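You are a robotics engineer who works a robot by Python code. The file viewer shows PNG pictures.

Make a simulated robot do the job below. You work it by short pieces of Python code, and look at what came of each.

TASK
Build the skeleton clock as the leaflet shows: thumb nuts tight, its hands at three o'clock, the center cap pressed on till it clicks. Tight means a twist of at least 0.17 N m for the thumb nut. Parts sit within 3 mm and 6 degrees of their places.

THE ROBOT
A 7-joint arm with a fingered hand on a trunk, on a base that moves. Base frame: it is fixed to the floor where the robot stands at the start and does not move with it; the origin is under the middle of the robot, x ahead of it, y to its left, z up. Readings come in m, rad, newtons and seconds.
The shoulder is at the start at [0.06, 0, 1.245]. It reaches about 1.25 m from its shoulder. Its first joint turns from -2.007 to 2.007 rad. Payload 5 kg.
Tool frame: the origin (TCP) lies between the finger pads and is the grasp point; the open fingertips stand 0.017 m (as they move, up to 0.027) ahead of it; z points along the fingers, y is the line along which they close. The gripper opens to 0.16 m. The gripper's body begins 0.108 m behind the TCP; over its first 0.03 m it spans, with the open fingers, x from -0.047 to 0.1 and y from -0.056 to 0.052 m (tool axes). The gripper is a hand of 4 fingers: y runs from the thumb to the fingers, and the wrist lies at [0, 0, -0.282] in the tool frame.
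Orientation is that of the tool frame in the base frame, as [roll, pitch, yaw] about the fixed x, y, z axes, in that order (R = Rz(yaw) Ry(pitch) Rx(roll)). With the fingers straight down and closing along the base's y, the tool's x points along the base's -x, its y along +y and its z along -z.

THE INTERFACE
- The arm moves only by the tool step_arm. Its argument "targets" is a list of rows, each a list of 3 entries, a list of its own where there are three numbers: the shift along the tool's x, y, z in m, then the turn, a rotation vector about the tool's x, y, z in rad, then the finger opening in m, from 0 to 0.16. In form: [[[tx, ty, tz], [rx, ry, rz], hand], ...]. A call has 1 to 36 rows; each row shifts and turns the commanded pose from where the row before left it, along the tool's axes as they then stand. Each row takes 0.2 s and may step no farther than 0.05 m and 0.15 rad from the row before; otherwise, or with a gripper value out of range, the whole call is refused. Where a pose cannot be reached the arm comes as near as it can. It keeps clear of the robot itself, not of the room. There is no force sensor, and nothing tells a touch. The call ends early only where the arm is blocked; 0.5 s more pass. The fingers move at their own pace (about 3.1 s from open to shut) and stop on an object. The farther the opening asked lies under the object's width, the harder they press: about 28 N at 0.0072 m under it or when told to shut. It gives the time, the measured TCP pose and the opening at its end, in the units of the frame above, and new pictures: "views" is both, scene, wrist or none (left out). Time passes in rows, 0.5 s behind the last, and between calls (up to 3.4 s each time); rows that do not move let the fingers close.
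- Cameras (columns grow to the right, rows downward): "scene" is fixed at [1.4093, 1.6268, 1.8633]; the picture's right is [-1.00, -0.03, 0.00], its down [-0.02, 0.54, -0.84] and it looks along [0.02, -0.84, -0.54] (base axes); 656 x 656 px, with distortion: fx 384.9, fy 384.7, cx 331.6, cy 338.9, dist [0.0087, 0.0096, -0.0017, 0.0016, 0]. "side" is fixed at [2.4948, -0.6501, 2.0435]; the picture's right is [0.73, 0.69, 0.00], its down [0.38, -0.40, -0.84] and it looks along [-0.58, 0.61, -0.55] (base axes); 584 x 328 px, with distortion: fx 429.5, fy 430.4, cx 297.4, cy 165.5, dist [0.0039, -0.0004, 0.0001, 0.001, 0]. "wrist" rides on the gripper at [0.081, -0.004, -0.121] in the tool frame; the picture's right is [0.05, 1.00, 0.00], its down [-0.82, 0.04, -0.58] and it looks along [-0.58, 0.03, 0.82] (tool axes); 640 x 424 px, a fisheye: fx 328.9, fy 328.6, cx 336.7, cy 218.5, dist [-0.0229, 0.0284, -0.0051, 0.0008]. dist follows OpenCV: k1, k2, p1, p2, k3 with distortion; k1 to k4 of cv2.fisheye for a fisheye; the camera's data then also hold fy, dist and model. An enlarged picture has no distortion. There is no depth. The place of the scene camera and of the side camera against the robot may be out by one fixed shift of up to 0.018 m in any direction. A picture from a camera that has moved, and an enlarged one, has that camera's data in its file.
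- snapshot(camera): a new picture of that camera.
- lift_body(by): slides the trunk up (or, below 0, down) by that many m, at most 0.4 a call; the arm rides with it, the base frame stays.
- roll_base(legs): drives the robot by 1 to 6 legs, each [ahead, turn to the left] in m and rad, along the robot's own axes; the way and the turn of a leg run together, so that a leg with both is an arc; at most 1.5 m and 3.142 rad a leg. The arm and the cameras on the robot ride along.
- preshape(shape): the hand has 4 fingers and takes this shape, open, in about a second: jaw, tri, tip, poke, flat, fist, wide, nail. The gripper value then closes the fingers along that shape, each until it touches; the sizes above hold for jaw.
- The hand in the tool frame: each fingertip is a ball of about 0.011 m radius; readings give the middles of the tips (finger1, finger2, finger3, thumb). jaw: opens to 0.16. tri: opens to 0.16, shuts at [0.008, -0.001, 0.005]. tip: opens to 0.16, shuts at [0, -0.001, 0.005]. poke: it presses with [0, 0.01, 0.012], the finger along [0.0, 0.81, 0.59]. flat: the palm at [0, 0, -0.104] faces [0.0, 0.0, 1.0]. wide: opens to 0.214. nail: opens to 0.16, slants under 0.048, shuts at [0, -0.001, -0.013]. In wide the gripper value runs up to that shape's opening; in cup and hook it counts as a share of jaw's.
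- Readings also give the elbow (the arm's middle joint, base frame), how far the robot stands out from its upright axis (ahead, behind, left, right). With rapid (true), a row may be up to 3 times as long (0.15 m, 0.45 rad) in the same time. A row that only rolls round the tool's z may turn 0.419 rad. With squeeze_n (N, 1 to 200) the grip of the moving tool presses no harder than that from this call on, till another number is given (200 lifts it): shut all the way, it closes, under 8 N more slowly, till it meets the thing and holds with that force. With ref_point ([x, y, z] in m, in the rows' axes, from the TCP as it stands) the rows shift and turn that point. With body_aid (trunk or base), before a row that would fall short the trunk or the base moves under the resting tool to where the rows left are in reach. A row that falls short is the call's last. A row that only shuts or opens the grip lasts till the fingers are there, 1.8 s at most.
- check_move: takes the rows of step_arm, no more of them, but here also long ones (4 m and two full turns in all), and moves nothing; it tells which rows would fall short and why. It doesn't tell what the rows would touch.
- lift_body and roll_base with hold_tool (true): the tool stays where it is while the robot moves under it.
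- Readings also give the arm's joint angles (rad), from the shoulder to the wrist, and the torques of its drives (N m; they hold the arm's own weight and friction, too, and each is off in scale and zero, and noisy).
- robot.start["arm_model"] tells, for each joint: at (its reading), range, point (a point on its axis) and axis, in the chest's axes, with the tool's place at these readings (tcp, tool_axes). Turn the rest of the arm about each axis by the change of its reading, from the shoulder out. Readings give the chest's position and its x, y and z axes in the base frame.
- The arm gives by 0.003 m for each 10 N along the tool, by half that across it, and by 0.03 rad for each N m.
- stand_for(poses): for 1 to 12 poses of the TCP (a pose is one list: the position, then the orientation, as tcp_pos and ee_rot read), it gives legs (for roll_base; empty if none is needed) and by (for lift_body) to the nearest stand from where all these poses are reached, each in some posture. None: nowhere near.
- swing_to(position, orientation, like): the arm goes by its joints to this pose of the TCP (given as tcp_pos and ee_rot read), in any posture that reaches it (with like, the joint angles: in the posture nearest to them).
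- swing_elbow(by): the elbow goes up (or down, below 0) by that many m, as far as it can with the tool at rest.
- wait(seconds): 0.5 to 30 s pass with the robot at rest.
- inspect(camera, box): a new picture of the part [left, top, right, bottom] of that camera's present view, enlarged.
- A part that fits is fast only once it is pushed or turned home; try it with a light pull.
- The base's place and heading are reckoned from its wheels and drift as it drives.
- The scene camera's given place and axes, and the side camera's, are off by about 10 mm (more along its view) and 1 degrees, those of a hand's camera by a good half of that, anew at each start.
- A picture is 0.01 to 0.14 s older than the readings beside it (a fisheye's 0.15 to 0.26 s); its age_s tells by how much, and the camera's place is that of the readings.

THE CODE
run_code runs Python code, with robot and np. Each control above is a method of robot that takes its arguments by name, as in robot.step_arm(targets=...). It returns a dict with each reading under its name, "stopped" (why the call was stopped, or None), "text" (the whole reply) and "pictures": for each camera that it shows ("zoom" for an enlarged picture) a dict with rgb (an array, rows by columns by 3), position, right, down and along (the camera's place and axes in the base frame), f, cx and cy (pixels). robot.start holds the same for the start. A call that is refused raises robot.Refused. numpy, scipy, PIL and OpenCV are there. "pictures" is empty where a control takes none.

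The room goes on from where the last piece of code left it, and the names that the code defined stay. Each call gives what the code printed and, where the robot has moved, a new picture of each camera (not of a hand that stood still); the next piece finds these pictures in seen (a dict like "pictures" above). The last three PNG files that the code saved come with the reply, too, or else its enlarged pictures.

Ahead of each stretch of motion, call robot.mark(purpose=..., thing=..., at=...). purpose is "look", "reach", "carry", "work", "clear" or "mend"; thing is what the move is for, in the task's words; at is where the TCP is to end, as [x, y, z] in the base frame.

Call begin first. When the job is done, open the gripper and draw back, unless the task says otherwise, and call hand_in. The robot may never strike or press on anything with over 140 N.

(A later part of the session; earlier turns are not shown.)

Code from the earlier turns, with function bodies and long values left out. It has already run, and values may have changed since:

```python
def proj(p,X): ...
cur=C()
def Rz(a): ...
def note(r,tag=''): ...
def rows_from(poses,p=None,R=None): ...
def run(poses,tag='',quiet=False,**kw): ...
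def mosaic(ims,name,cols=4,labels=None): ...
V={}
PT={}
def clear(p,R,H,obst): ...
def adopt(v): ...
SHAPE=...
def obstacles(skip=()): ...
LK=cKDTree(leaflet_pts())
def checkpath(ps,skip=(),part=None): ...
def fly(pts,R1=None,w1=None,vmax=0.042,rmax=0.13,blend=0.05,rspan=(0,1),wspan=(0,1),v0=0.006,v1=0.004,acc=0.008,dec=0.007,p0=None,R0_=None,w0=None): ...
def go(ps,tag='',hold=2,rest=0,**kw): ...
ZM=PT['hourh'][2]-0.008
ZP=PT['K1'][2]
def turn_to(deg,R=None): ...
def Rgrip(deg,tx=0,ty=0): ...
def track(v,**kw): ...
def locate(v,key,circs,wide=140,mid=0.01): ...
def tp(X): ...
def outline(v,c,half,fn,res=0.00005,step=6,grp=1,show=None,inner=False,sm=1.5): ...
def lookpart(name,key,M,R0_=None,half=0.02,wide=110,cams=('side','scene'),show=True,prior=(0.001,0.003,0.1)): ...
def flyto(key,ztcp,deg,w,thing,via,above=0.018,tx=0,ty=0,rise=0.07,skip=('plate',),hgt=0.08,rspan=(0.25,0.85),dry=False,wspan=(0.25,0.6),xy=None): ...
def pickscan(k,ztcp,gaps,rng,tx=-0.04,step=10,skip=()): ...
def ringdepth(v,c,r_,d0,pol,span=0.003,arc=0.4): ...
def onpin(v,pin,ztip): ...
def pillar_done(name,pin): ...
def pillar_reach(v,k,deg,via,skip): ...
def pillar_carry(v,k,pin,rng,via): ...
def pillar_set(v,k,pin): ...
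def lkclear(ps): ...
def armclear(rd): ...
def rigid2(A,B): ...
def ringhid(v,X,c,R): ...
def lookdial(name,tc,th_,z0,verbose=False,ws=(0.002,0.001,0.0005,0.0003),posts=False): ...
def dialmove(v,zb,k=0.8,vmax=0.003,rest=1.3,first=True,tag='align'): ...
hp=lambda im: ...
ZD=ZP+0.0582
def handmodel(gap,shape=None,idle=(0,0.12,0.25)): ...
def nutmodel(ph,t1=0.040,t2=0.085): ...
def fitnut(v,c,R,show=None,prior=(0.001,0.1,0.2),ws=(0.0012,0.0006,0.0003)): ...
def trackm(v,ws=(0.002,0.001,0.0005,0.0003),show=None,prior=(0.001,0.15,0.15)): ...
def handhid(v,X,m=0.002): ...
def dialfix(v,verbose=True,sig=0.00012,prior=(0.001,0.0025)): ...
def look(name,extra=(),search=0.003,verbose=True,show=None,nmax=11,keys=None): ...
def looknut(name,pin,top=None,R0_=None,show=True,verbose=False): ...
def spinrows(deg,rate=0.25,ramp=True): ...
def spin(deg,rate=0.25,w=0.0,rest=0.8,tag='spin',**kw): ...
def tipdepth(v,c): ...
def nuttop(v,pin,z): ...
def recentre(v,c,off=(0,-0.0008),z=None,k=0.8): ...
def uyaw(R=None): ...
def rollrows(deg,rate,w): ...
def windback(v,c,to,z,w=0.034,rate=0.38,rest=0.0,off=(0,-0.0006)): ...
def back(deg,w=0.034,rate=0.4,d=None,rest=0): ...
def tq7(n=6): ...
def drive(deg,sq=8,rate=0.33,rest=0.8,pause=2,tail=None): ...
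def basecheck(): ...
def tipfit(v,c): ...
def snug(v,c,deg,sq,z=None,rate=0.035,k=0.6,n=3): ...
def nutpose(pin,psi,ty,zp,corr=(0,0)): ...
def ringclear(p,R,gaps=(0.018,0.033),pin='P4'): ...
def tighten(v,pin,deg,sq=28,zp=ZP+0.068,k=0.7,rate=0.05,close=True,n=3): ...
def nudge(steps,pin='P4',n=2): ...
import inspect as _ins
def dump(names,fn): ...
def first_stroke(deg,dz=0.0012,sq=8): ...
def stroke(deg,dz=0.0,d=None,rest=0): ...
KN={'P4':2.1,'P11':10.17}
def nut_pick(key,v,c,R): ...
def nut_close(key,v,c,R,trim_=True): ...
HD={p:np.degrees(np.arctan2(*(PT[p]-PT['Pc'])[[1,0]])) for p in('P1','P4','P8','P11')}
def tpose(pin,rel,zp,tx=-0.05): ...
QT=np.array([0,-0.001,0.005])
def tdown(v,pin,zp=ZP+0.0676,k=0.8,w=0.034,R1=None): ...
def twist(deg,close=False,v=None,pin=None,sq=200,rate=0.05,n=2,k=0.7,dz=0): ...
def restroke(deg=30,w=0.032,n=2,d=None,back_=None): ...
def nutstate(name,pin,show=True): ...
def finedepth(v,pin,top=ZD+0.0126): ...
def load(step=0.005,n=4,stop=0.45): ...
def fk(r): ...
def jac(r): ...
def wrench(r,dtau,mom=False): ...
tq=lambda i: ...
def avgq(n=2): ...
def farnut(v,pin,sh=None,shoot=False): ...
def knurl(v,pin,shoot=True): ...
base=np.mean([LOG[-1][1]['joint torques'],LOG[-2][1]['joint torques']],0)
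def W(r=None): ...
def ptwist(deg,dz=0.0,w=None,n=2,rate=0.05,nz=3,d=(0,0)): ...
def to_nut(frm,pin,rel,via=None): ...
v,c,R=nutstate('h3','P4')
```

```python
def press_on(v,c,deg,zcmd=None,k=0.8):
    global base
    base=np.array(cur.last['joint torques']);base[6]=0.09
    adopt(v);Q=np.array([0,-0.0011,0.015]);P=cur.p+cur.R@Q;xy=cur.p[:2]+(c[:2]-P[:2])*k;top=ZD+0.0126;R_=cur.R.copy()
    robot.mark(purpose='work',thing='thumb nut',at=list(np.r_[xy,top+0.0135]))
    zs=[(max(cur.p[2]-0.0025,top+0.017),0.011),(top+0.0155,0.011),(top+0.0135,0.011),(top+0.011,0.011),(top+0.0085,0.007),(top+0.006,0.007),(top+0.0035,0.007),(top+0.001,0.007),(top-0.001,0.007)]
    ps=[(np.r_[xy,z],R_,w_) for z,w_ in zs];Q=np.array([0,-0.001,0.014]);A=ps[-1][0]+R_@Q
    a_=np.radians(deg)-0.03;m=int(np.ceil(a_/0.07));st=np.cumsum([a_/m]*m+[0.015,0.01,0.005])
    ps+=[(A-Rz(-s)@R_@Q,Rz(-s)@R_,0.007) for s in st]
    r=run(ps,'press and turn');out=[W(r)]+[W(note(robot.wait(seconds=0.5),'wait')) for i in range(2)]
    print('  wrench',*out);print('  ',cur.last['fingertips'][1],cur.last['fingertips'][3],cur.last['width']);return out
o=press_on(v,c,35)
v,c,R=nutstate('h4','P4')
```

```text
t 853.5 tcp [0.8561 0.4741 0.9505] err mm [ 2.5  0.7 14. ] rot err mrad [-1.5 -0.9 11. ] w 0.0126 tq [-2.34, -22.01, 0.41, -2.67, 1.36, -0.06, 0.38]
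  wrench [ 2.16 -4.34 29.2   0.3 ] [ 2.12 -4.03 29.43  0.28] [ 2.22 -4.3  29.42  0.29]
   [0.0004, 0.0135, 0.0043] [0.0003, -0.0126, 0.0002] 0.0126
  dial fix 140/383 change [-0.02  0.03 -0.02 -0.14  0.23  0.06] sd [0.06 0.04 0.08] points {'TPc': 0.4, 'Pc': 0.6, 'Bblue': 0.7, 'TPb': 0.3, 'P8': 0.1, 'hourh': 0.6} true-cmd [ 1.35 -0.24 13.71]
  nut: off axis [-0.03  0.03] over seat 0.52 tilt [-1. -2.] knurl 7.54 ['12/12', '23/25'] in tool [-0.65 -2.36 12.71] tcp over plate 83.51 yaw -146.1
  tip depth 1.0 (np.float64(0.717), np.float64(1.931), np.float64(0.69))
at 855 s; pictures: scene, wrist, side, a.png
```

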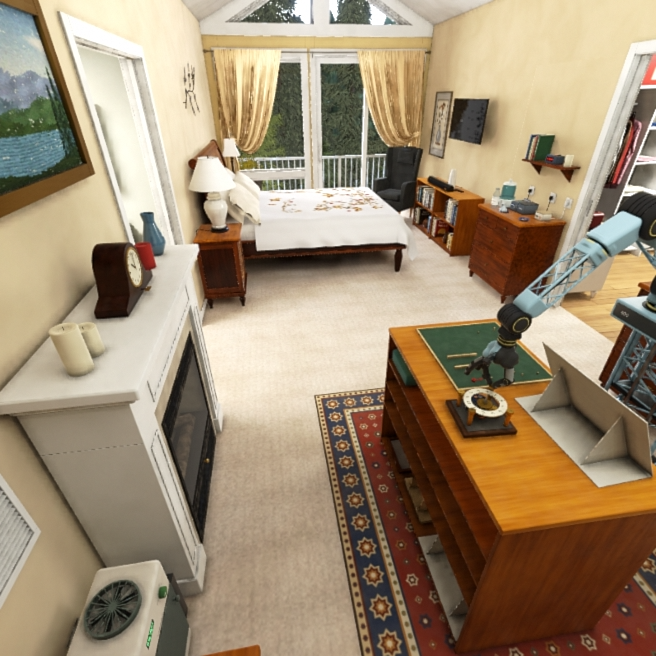

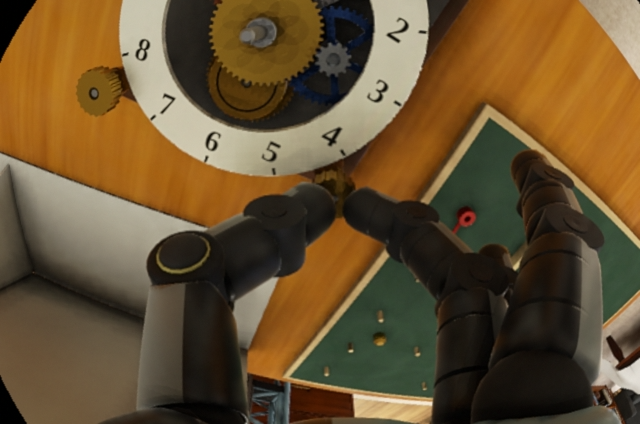

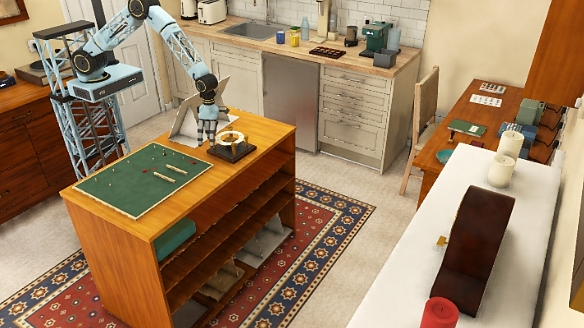

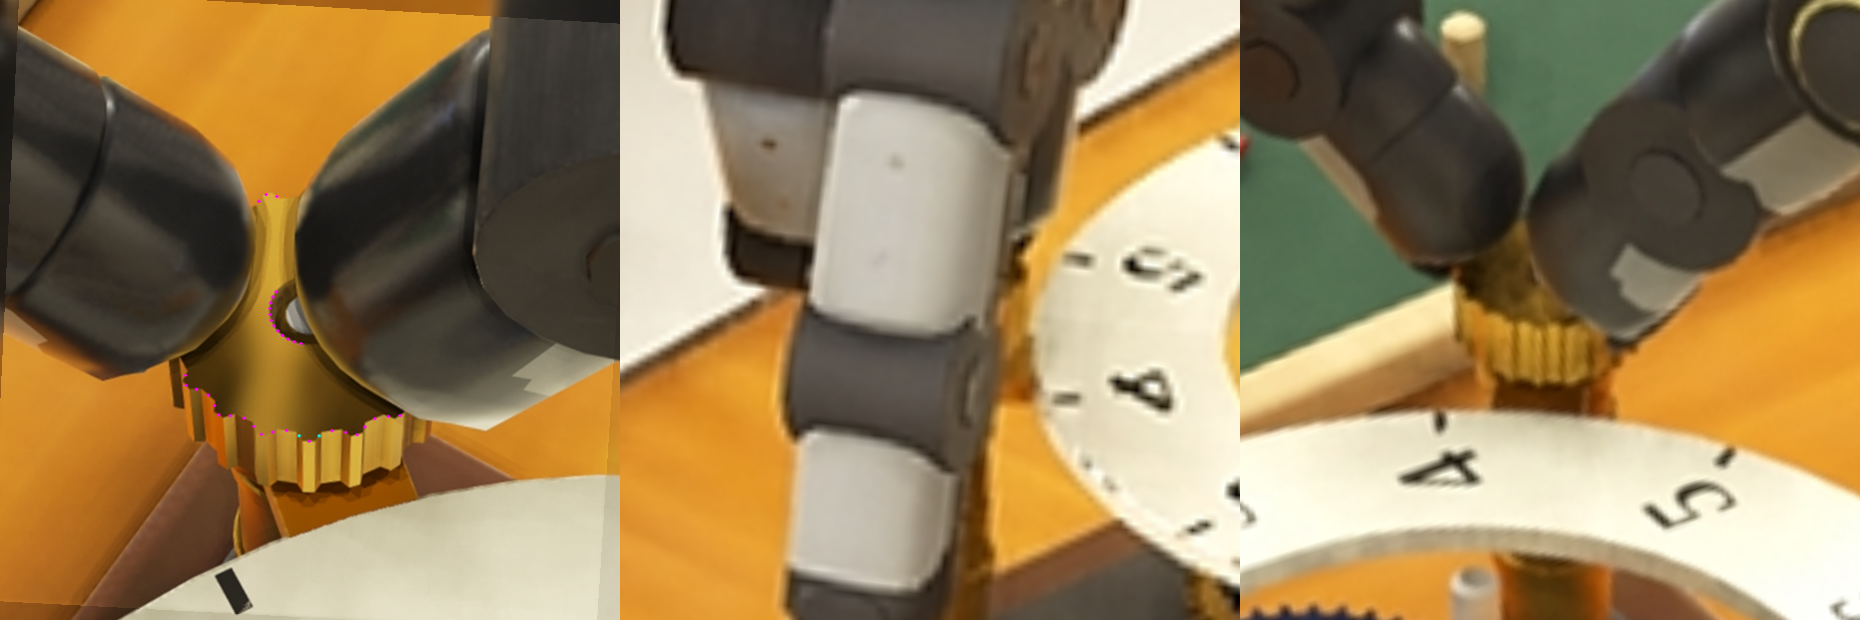

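```python
KN['P4']=7.54
r=to_nut('P4','P1',-10)
v,c,R=nutstate('h5','P1')
```

```text
rows 18 least clearance mm 4.0 nutP1 row 17 leaflet 108
every row is in reach
t 860.5 tcp [0.9791 0.5123 0.9569] err mm [ 0.8  1.8 -0.9] rot err mrad [-1.3  2.2 -1.5] w 0.011 tq [-0.24, -50.03, 2.8, -13.53, 0.12, 0.14, 0.07]
  dial fix 305/366 change [ 0.    0.02 -0.02 -0.03  0.09  0.  ] sd [0.05 0.06 0.11] points {'TPc': 0.1, 'P11': 0.5, 'Bblue': 1.1, 'P1': 0.2, 'TPb': 0.6, 'P4': 0.7, 'Bescape': 0.8, 'Bcopper': 0.2, 'TPk': 0.4} true-cmd [ 0.67  1.37 -0.87]
  nut: off axis [ 0.   -0.01] over seat 0.67 tilt [ 1. -2.] knurl 0.62 ['36/36', '38/44'] in tool [-0.33 -2.91 19.21] tcp over plate 90.16 yaw -36.9
  tip depth 0.94 (np.float64(0.904), np.float64(1.991), np.float64(1.0))
at 861 s; pictures: scene, wrist, side, a.png
```

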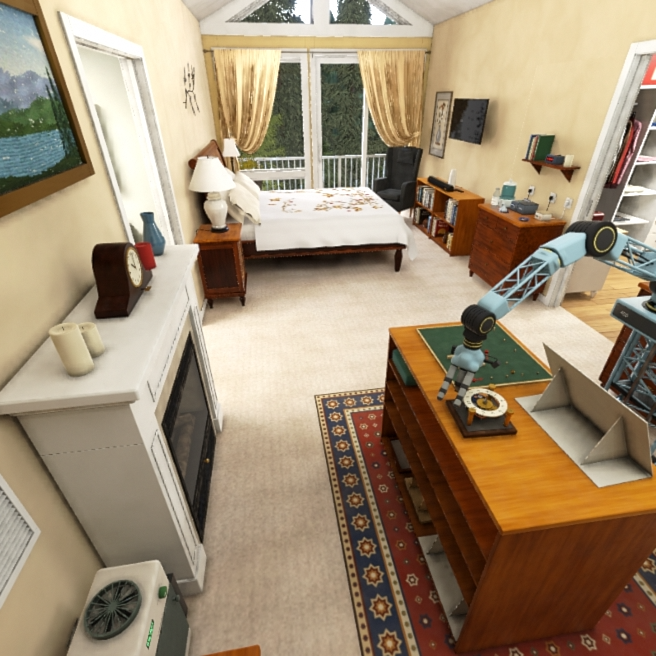

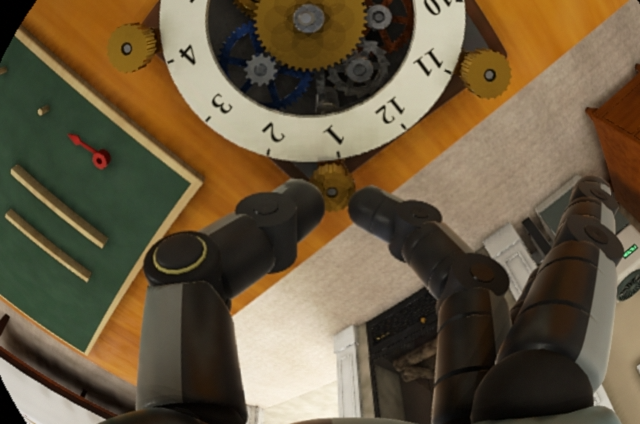

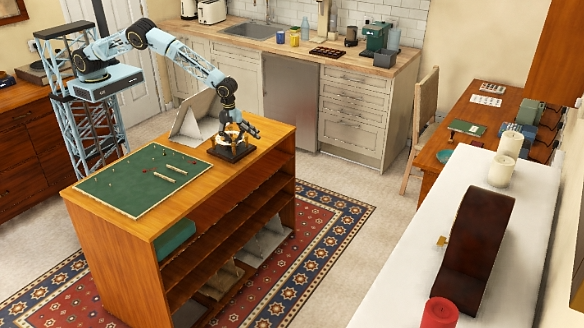

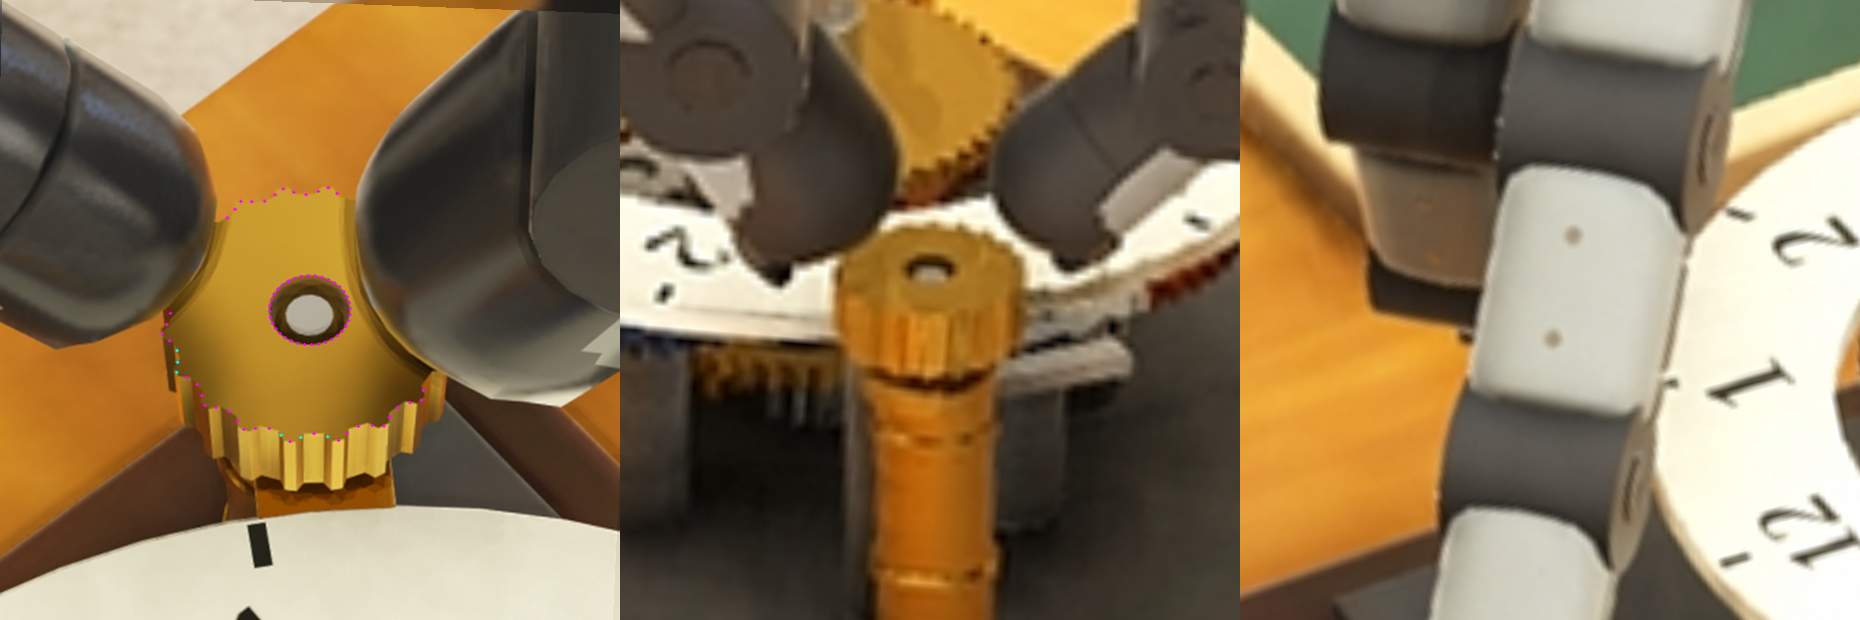

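```python
o=press_on(v,c,66)
v,c,R=nutstate('h6','P1')
```

```text
t 866.7 tcp [0.98   0.5115 0.9514] err mm [ 1.5  1.5 14.9] rot err mrad [  6.6 -11.4   7. ] w 0.0109 tq [-1.98, -28.09, -0.19, -2.15, 1.0, 0.69, 0.21]
  wrench [ 0.34 -2.84 25.09  0.13] [ 0.31 -2.74 25.23  0.23] [ 0.27 -2.68 25.    0.21]
   [-0.0003, 0.0131, 0.0049] [0.0, -0.013, 0.0021] 0.0109
  dial fix 372/619 change [-0.    0.02  0.08  0.13 -0.39  0.08] sd [0.07 0.09 0.18] points {'Pc': 0.8, 'Bescape': 1.0, 'TPe': 0.2, 'Bcopper': 0.4, 'TPk': 0.3, 'Bblue': 0.3, 'TPb': 0.1, 'P8': 0.9} true-cmd [ 1.42 -0.13 14.58]
  nut: off axis [-0.08 -0.44] over seat -0.18 tilt [-1. 10.] knurl 8.5 ['12/12', '24/25'] in tool [-1.12 -2.68 14.26] tcp over plate 84.38 yaw -102.5
  tip depth 1.64 (np.float64(0.993), np.float64(1.776), np.float64(0.68))
at 868 s; pictures: scene, wrist, side, a.png
```

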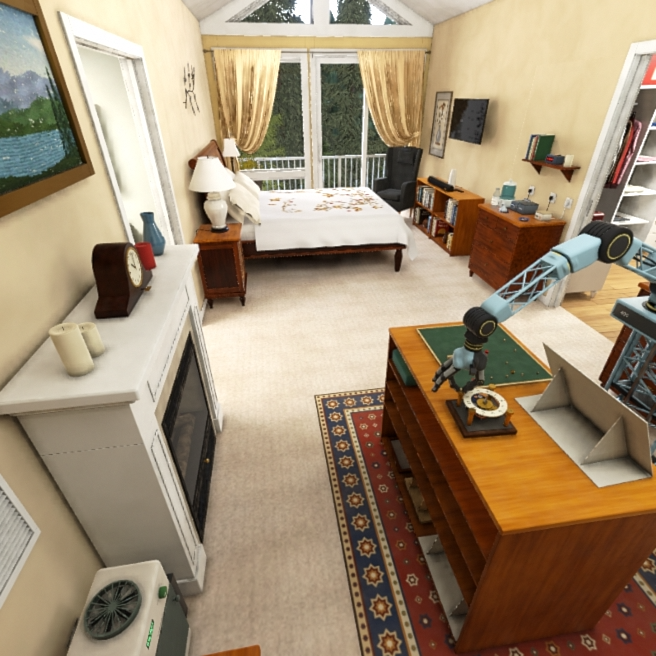

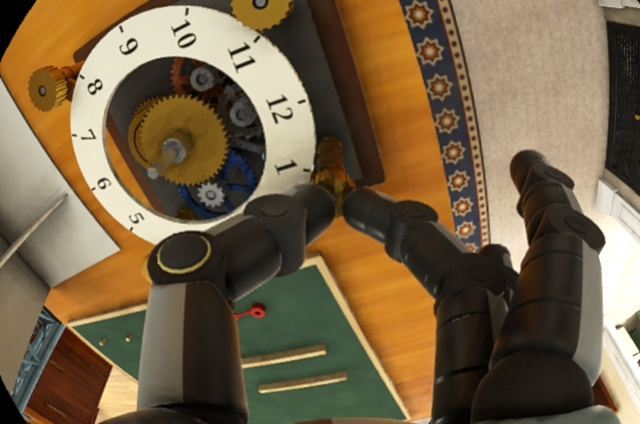

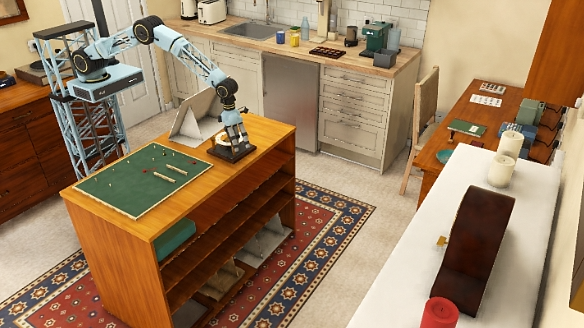

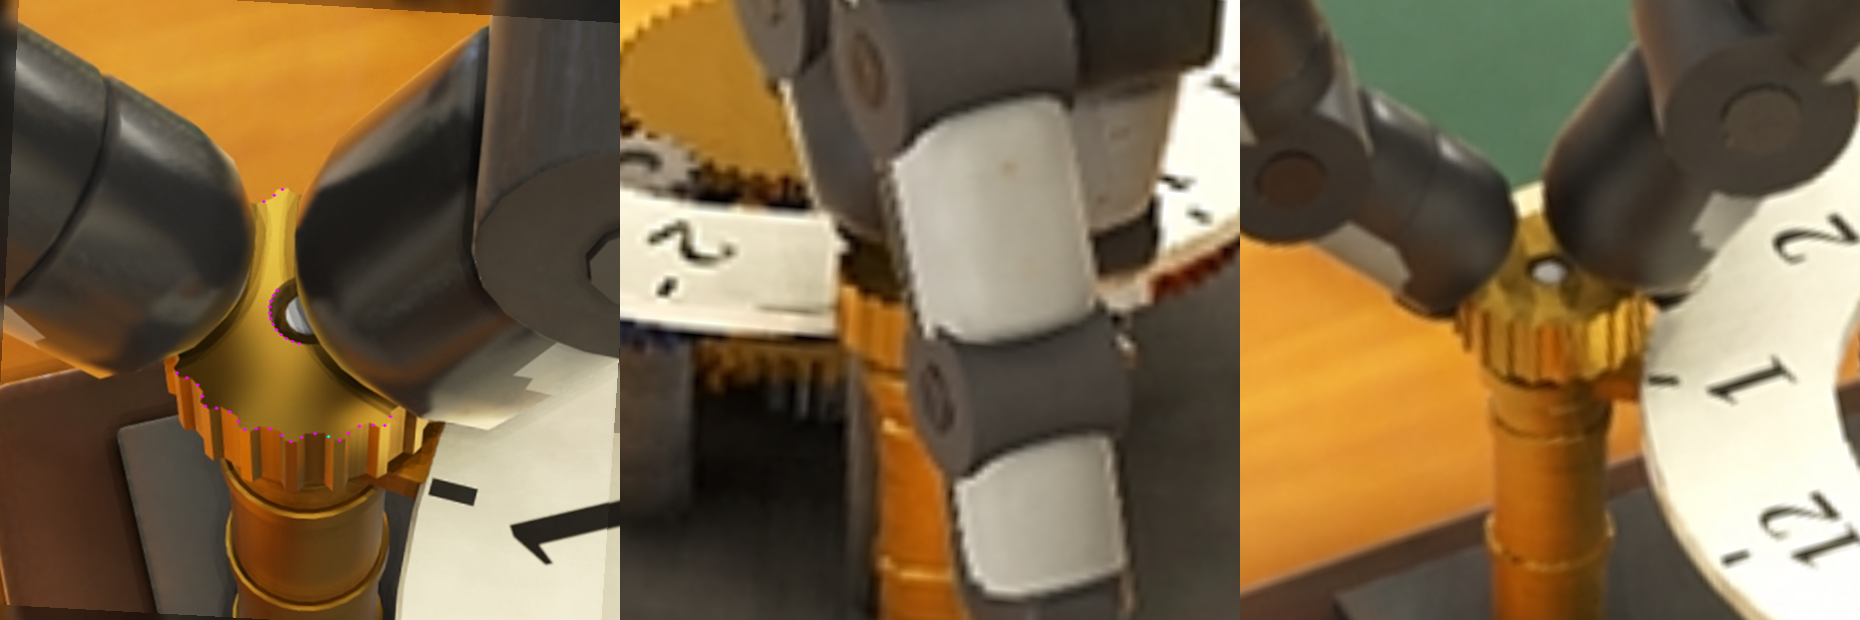

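```python
o=ptwist(11,dz=0.0015,nz=1)
v,c,R=nutstate('h7','P1')
```

```text
t 869.4 tcp [0.9799 0.5116 0.9514] err mm [ 1.4  1.7 16.4] rot err mrad [  6.5 -10.1  14. ] w 0.0112 tq [-2.12, -26.42, 0.16, -1.62, 1.19, 0.67, 0.35]
  wrench [ 0.25 -2.99 26.91  0.27] [ 0.33 -3.   26.96  0.27] [ 0.32 -2.87 27.1   0.25]
   [-0.0003, 0.0131, 0.0049] [0.0, -0.013, 0.0021] 0.0111
  dial fix 287/566 change [-0.02 -0.    0.02  0.36 -0.29 -0.07] sd [0.06 0.06 0.14] points {'P11': 0.2, 'TPc': 0.8, 'Pc': 0.1, 'Bescape': 1.0, 'TPe': 0.5, 'Bcopper': 0.2, 'TPk': 0.4, 'Bblue': 0.3, 'TPb': 0.1, 'P8': 0.5} true-cmd [ 1.38  0.02 15.91]
  nut: off axis [0.02 0.03] over seat 0.54 tilt [-2.  2.] knurl 1.5 ['12/12', '24/24'] in tool [-1.04 -2.37 13.38] tcp over plate 84.21 yaw -113.0
  tip depth 2.3 (np.float64(1.885), np.float64(2.016), np.float64(0.57))
at 870 s; pictures: scene, wrist, side, a.png
```

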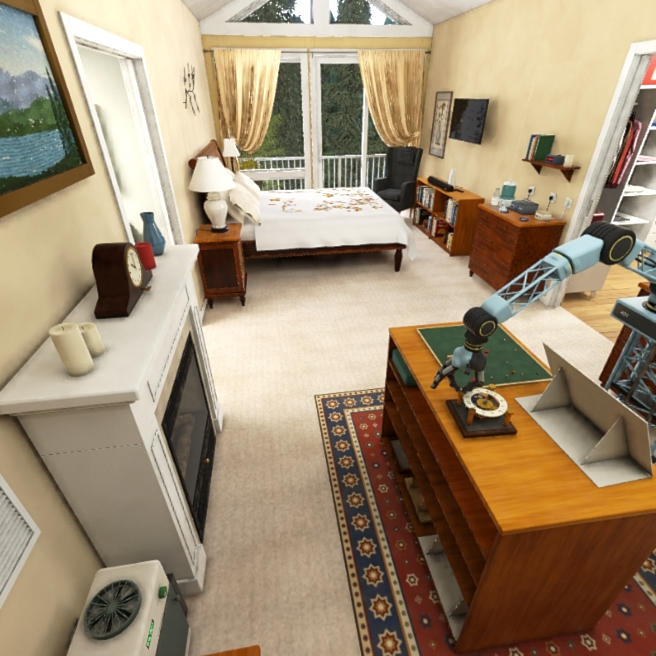

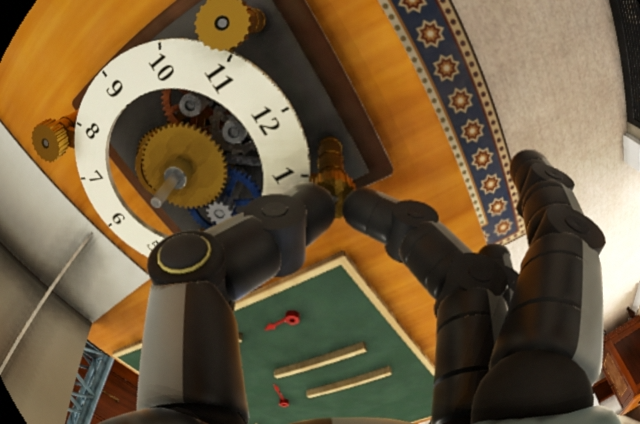

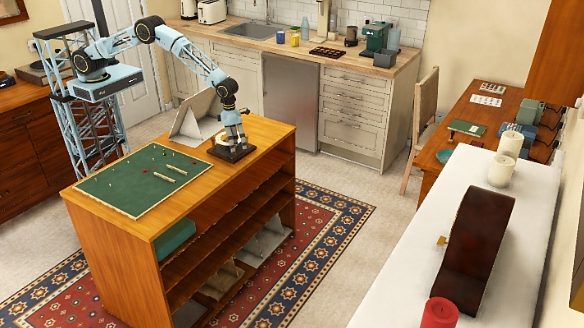

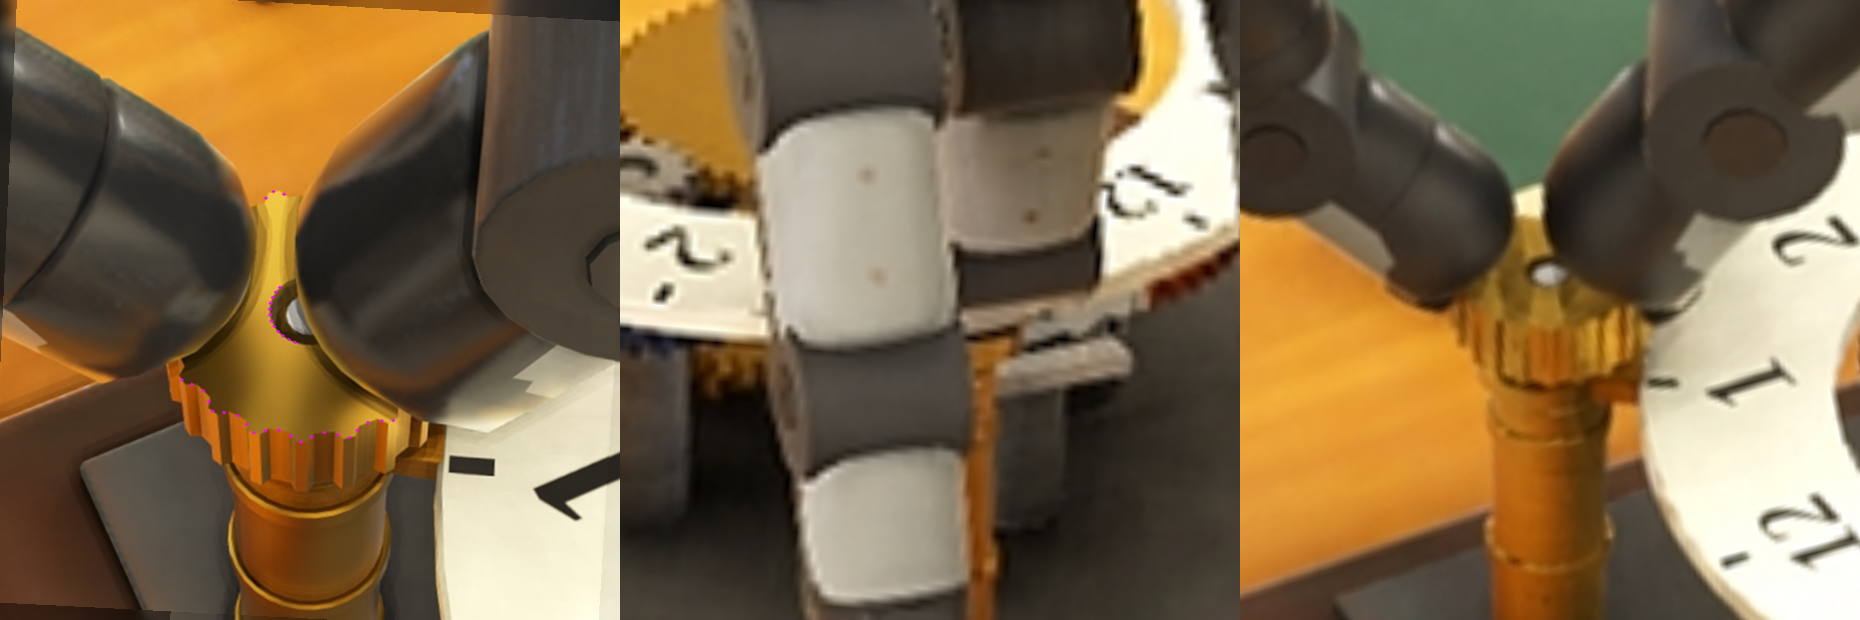

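```python
KN['P1']=1.5
r=to_nut('P1','P11',-5)
v,c,R=nutstate('h8','P11')
```

```text
rows 23 least clearance mm 4.0 nutP11 row 22 leaflet 203
every row is in reach
t 877.5 tcp [0.9623 0.6118 0.9559] err mm [-1.1  2.2 -1.9] rot err mrad [1.3 1.  0.3] w 0.0098 tq [-0.25, -51.3, 7.24, -12.48, 0.2, 0.26, 0.06]
  dial fix 303/452 change [-0.01  0.01  0.05  0.64 -0.2  -0.01] sd [0.05 0.05 0.1 ] points {'TPc': 0.4, 'Pc': 0.0, 'P11': 0.4, 'P8': 0.5, 'P1': 0.3, 'Bescape': 0.5, 'Bcopper': 0.6} true-cmd [-1.76  1.83 -1.37]
  nut: off axis [-0.1  -0.05] over seat 0.95 tilt [-1.  5.] knurl 11.76 ['29/29', '39/43'] in tool [-0.16 -3.97 18.38] tcp over plate 89.66 yaw 37.8
  tip depth 0.92 (np.float64(0.887), np.float64(1.988), np.float64(1.0))
at 877 s; pictures: scene, wrist, side, a.png
```

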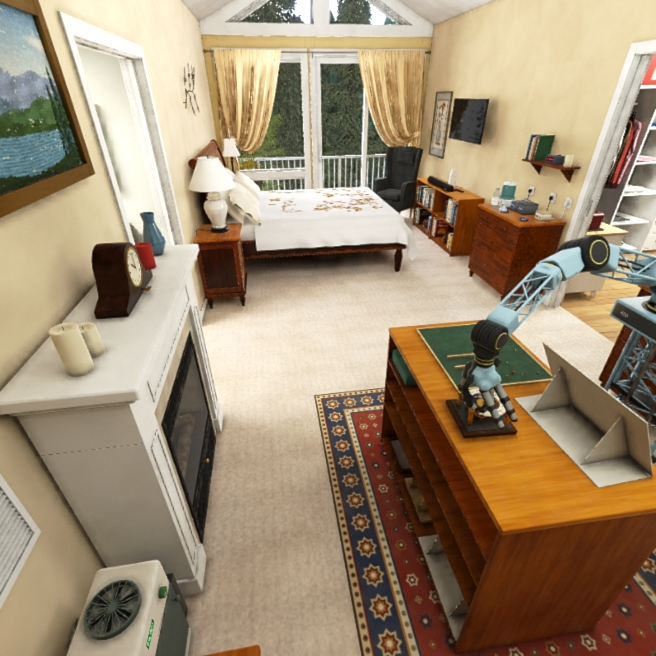

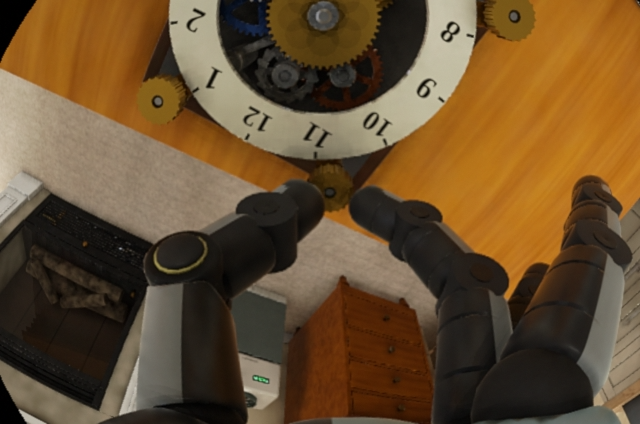

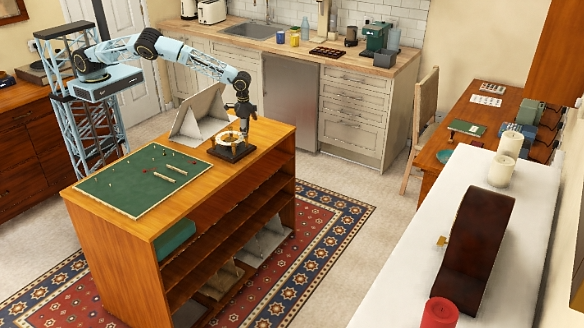

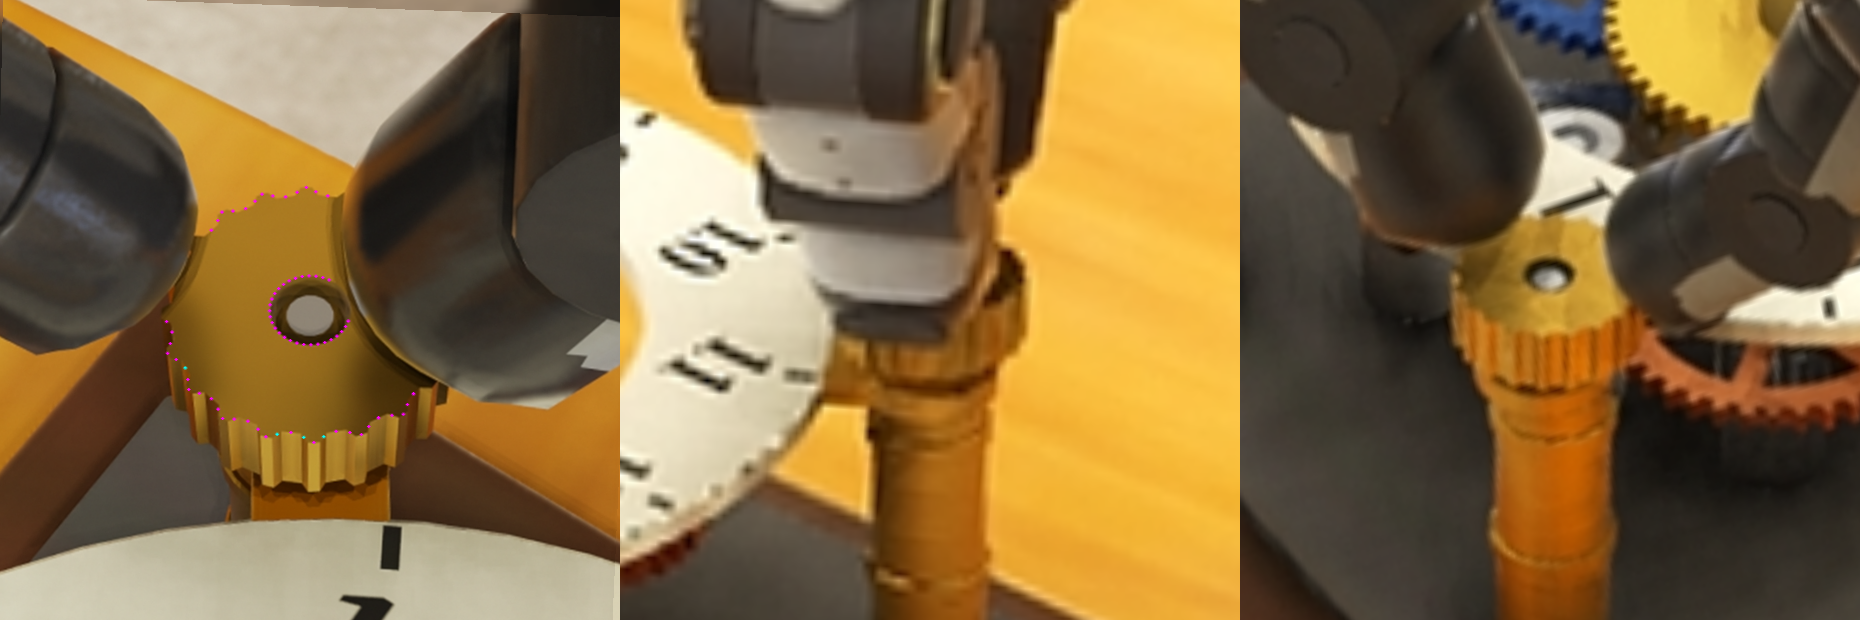

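```python
exec(_ins.getsource(press_on).replace("(top+0.0035,0.007),(top+0.001,0.007),(top-0.001,0.007)]","(top+0.003,0.007),(top,0.007),(top-0.0025,0.007),(top-0.004,0.007)]").replace('def press_on','def press_on2'))
o=press_on2(v,c,61,k=0.85)
v,c,R=nutstate('h9','P11')
```

```text
t 883.1 tcp [0.9639 0.6095 0.951 ] err mm [ 0.2 -0.2 17.5] rot err mrad [ 6.2 -6.8 15. ] w 0.0115 tq [1.42, -27.44, -2.8, -3.4, -0.24, 0.15, 0.28]
  wrench [-3.12 -1.81 27.8   0.2 ] [-2.99 -1.62 27.58  0.26] [-3.01 -1.54 27.65  0.26]
   [-0.0001, 0.014, 0.0055] [-0.0004, -0.013, 0.0018] 0.0115
  dial fix 554/576 change [ 0.02  0.04  0.07 -0.29  0.25 -0.38] sd [0.07 0.07 0.14] points {'TPc': 0.3, 'Pc': 0.4, 'Bcopper': 0.2, 'TPk': 0.1, 'Bescape': 0.1, 'TPe': 0.6, 'Bblue': 0.1, 'TPb': 0.4, 'TPa': 1.2} true-cmd [ 0.28  0.49 17.33]
  nut: off axis [ 0.28 -0.12] over seat -0.02 tilt [1. 0.] knurl 5.85 ['16/16', '24/26'] in tool [-0.71 -1.77 13.89] tcp over plate 84.13 yaw -22.4
  tip depth 0.56 (np.float64(0.666), np.float64(1.999), np.float64(0.56))
at 884 s; pictures: scene, wrist, side, a.png
```

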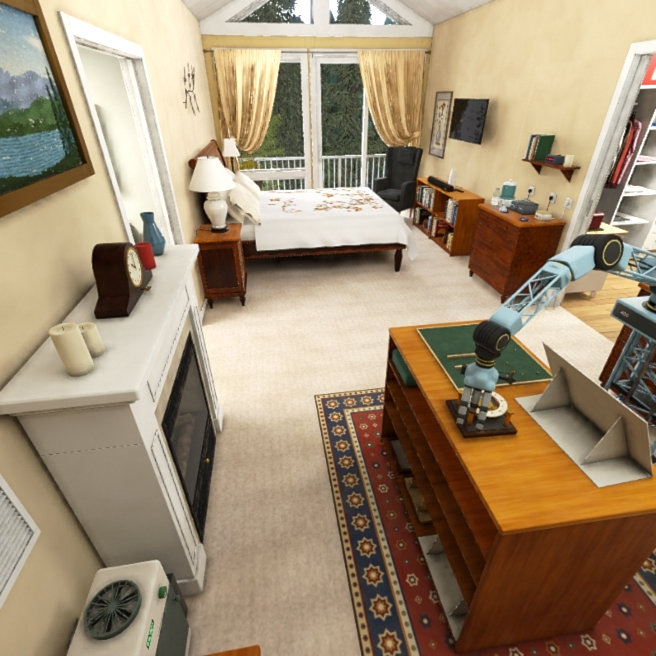

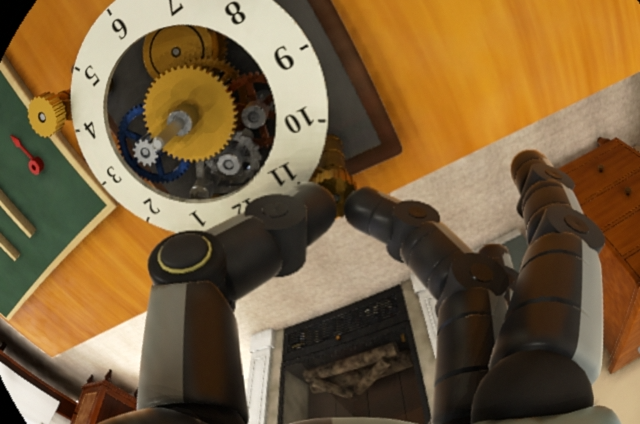

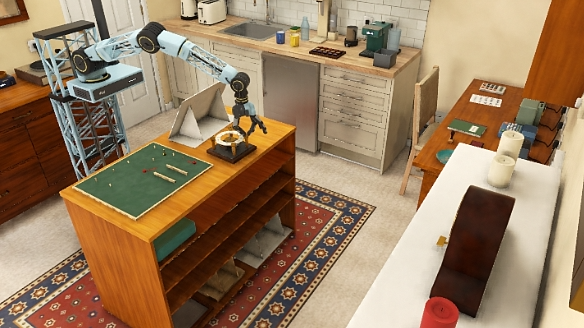

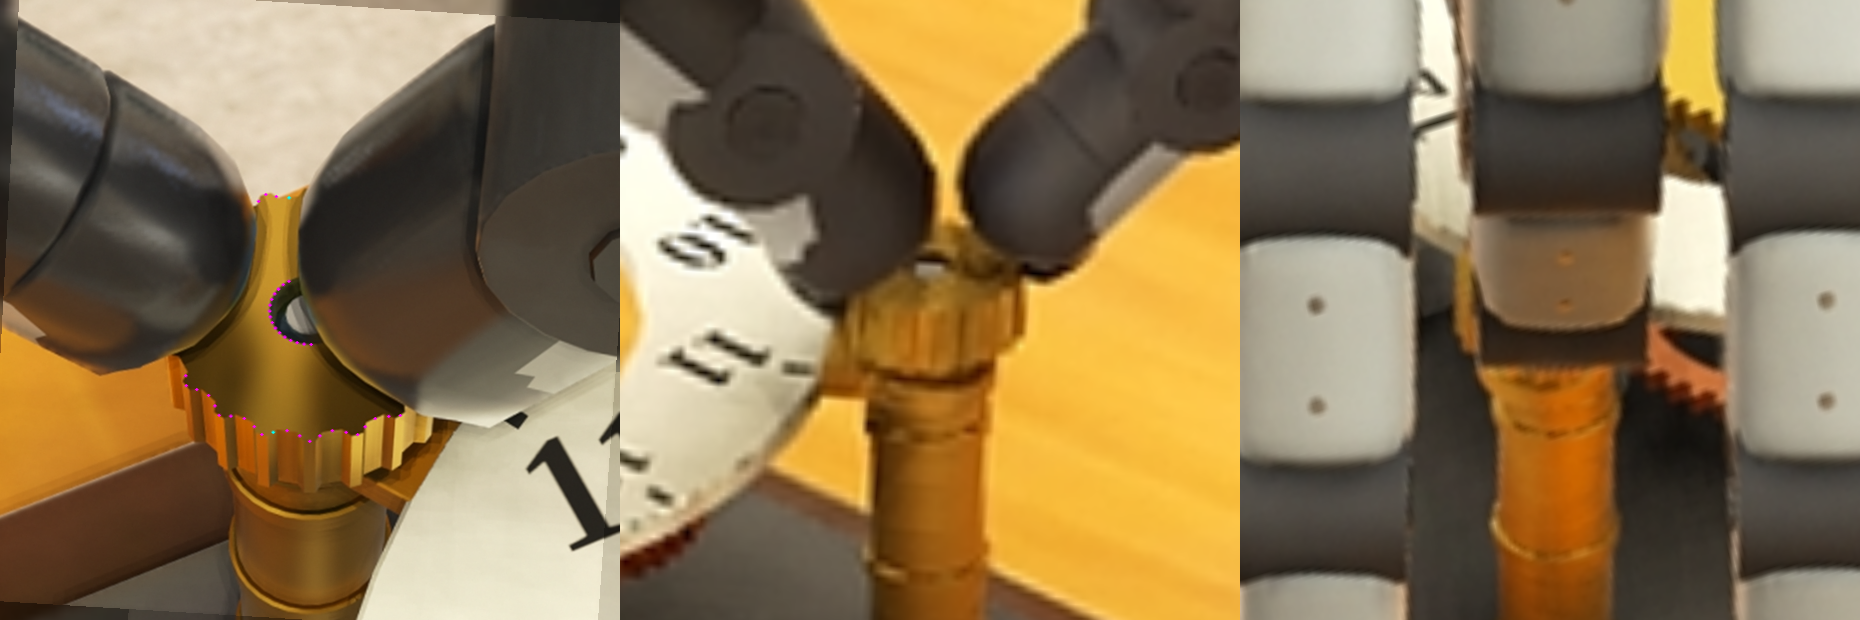

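```python
KN['P11']=5.85
print({k:(PT[k],round((PT[k][2]-ZM)*1e3,2),SHAPE[k]) for k in('hourh','minh','cap')})
def best_views(key,n=3):
    out=[]
    for name,v_ in V.items():
        if getattr(v_,'cam',None)!='wrist': continue
        c_=PT[key];f=0
        for p in v_.pics:
            try: u=proj(p,c_[None])[0]
            except Exception: continue
            h_,w_=p['rgb'].shape[:2]
            if 60<u[0]<w_-60 and 60<u[1]<h_-60 and (c_-v_.p)@np.array(p['along'])>0: f=max(f,p['f'])
        out.append((round(np.linalg.norm(c_-v_.p)/max(f,1)*1e3,3),name,round(float(np.degrees(np.arcsin((v_.p-c_)[2]/np.linalg.norm(v_.p-c_)))))))
    return sorted(out)[:n]
ims=[]
for key in('hourh','minh','cap'):
    b=best_views(key,5);print(key,b)
    for _,name,_e in b[:2]:
        off={'hourh':[-0.016,-0.006,-0.007],'minh':[0.006,0.026,-0.007],'cap':[0,0,-0.005]}[key];half={'hourh':0.036,'minh':0.045,'cap':0.014}[key]
        ims.append(V[name].virt(PT[key]+off,half,620))
mosaic([ims[i] for i in(0,2,4,1,3,5)],'a.png',3)
```

```text
{'hourh': (array([0.871 , 0.336 , 0.8599]), np.float64(8.0), (0.008, 0.008, 0)), 'minh': (array([0.7542, 0.1215, 0.8599]), np.float64(8.02), (0.008, 0.008, 0)), 'cap': (array([0.6912, 0.2763, 0.8629]), np.float64(10.99), (0.0075, 0.0075, 0))}
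hourh [(np.float64(0.1), 'q1', 68), (np.float64(0.101), 'q0', 67), (np.float64(0.112), 'q2', 70), (np.float64(0.145), 'h3', 45), (np.float64(0.145), 't20', 48)]
minh [(np.float64(0.119), 'e1', 39), (np.float64(0.12), 'e2', 39), (np.float64(0.121), 'e0', 41), (np.float64(0.121), 'e3', 39), (np.float64(0.137), 'd0', 37)]
cap [(np.float64(0.087), 'p2a', 48), (np.float64(0.087), 'p2b', 48), (np.float64(0.125), 'q2', 41), (np.float64(0.127), 'q0', 37), (np.float64(0.128), 'q1', 37)]
at 884 s; pictures: a.png
```

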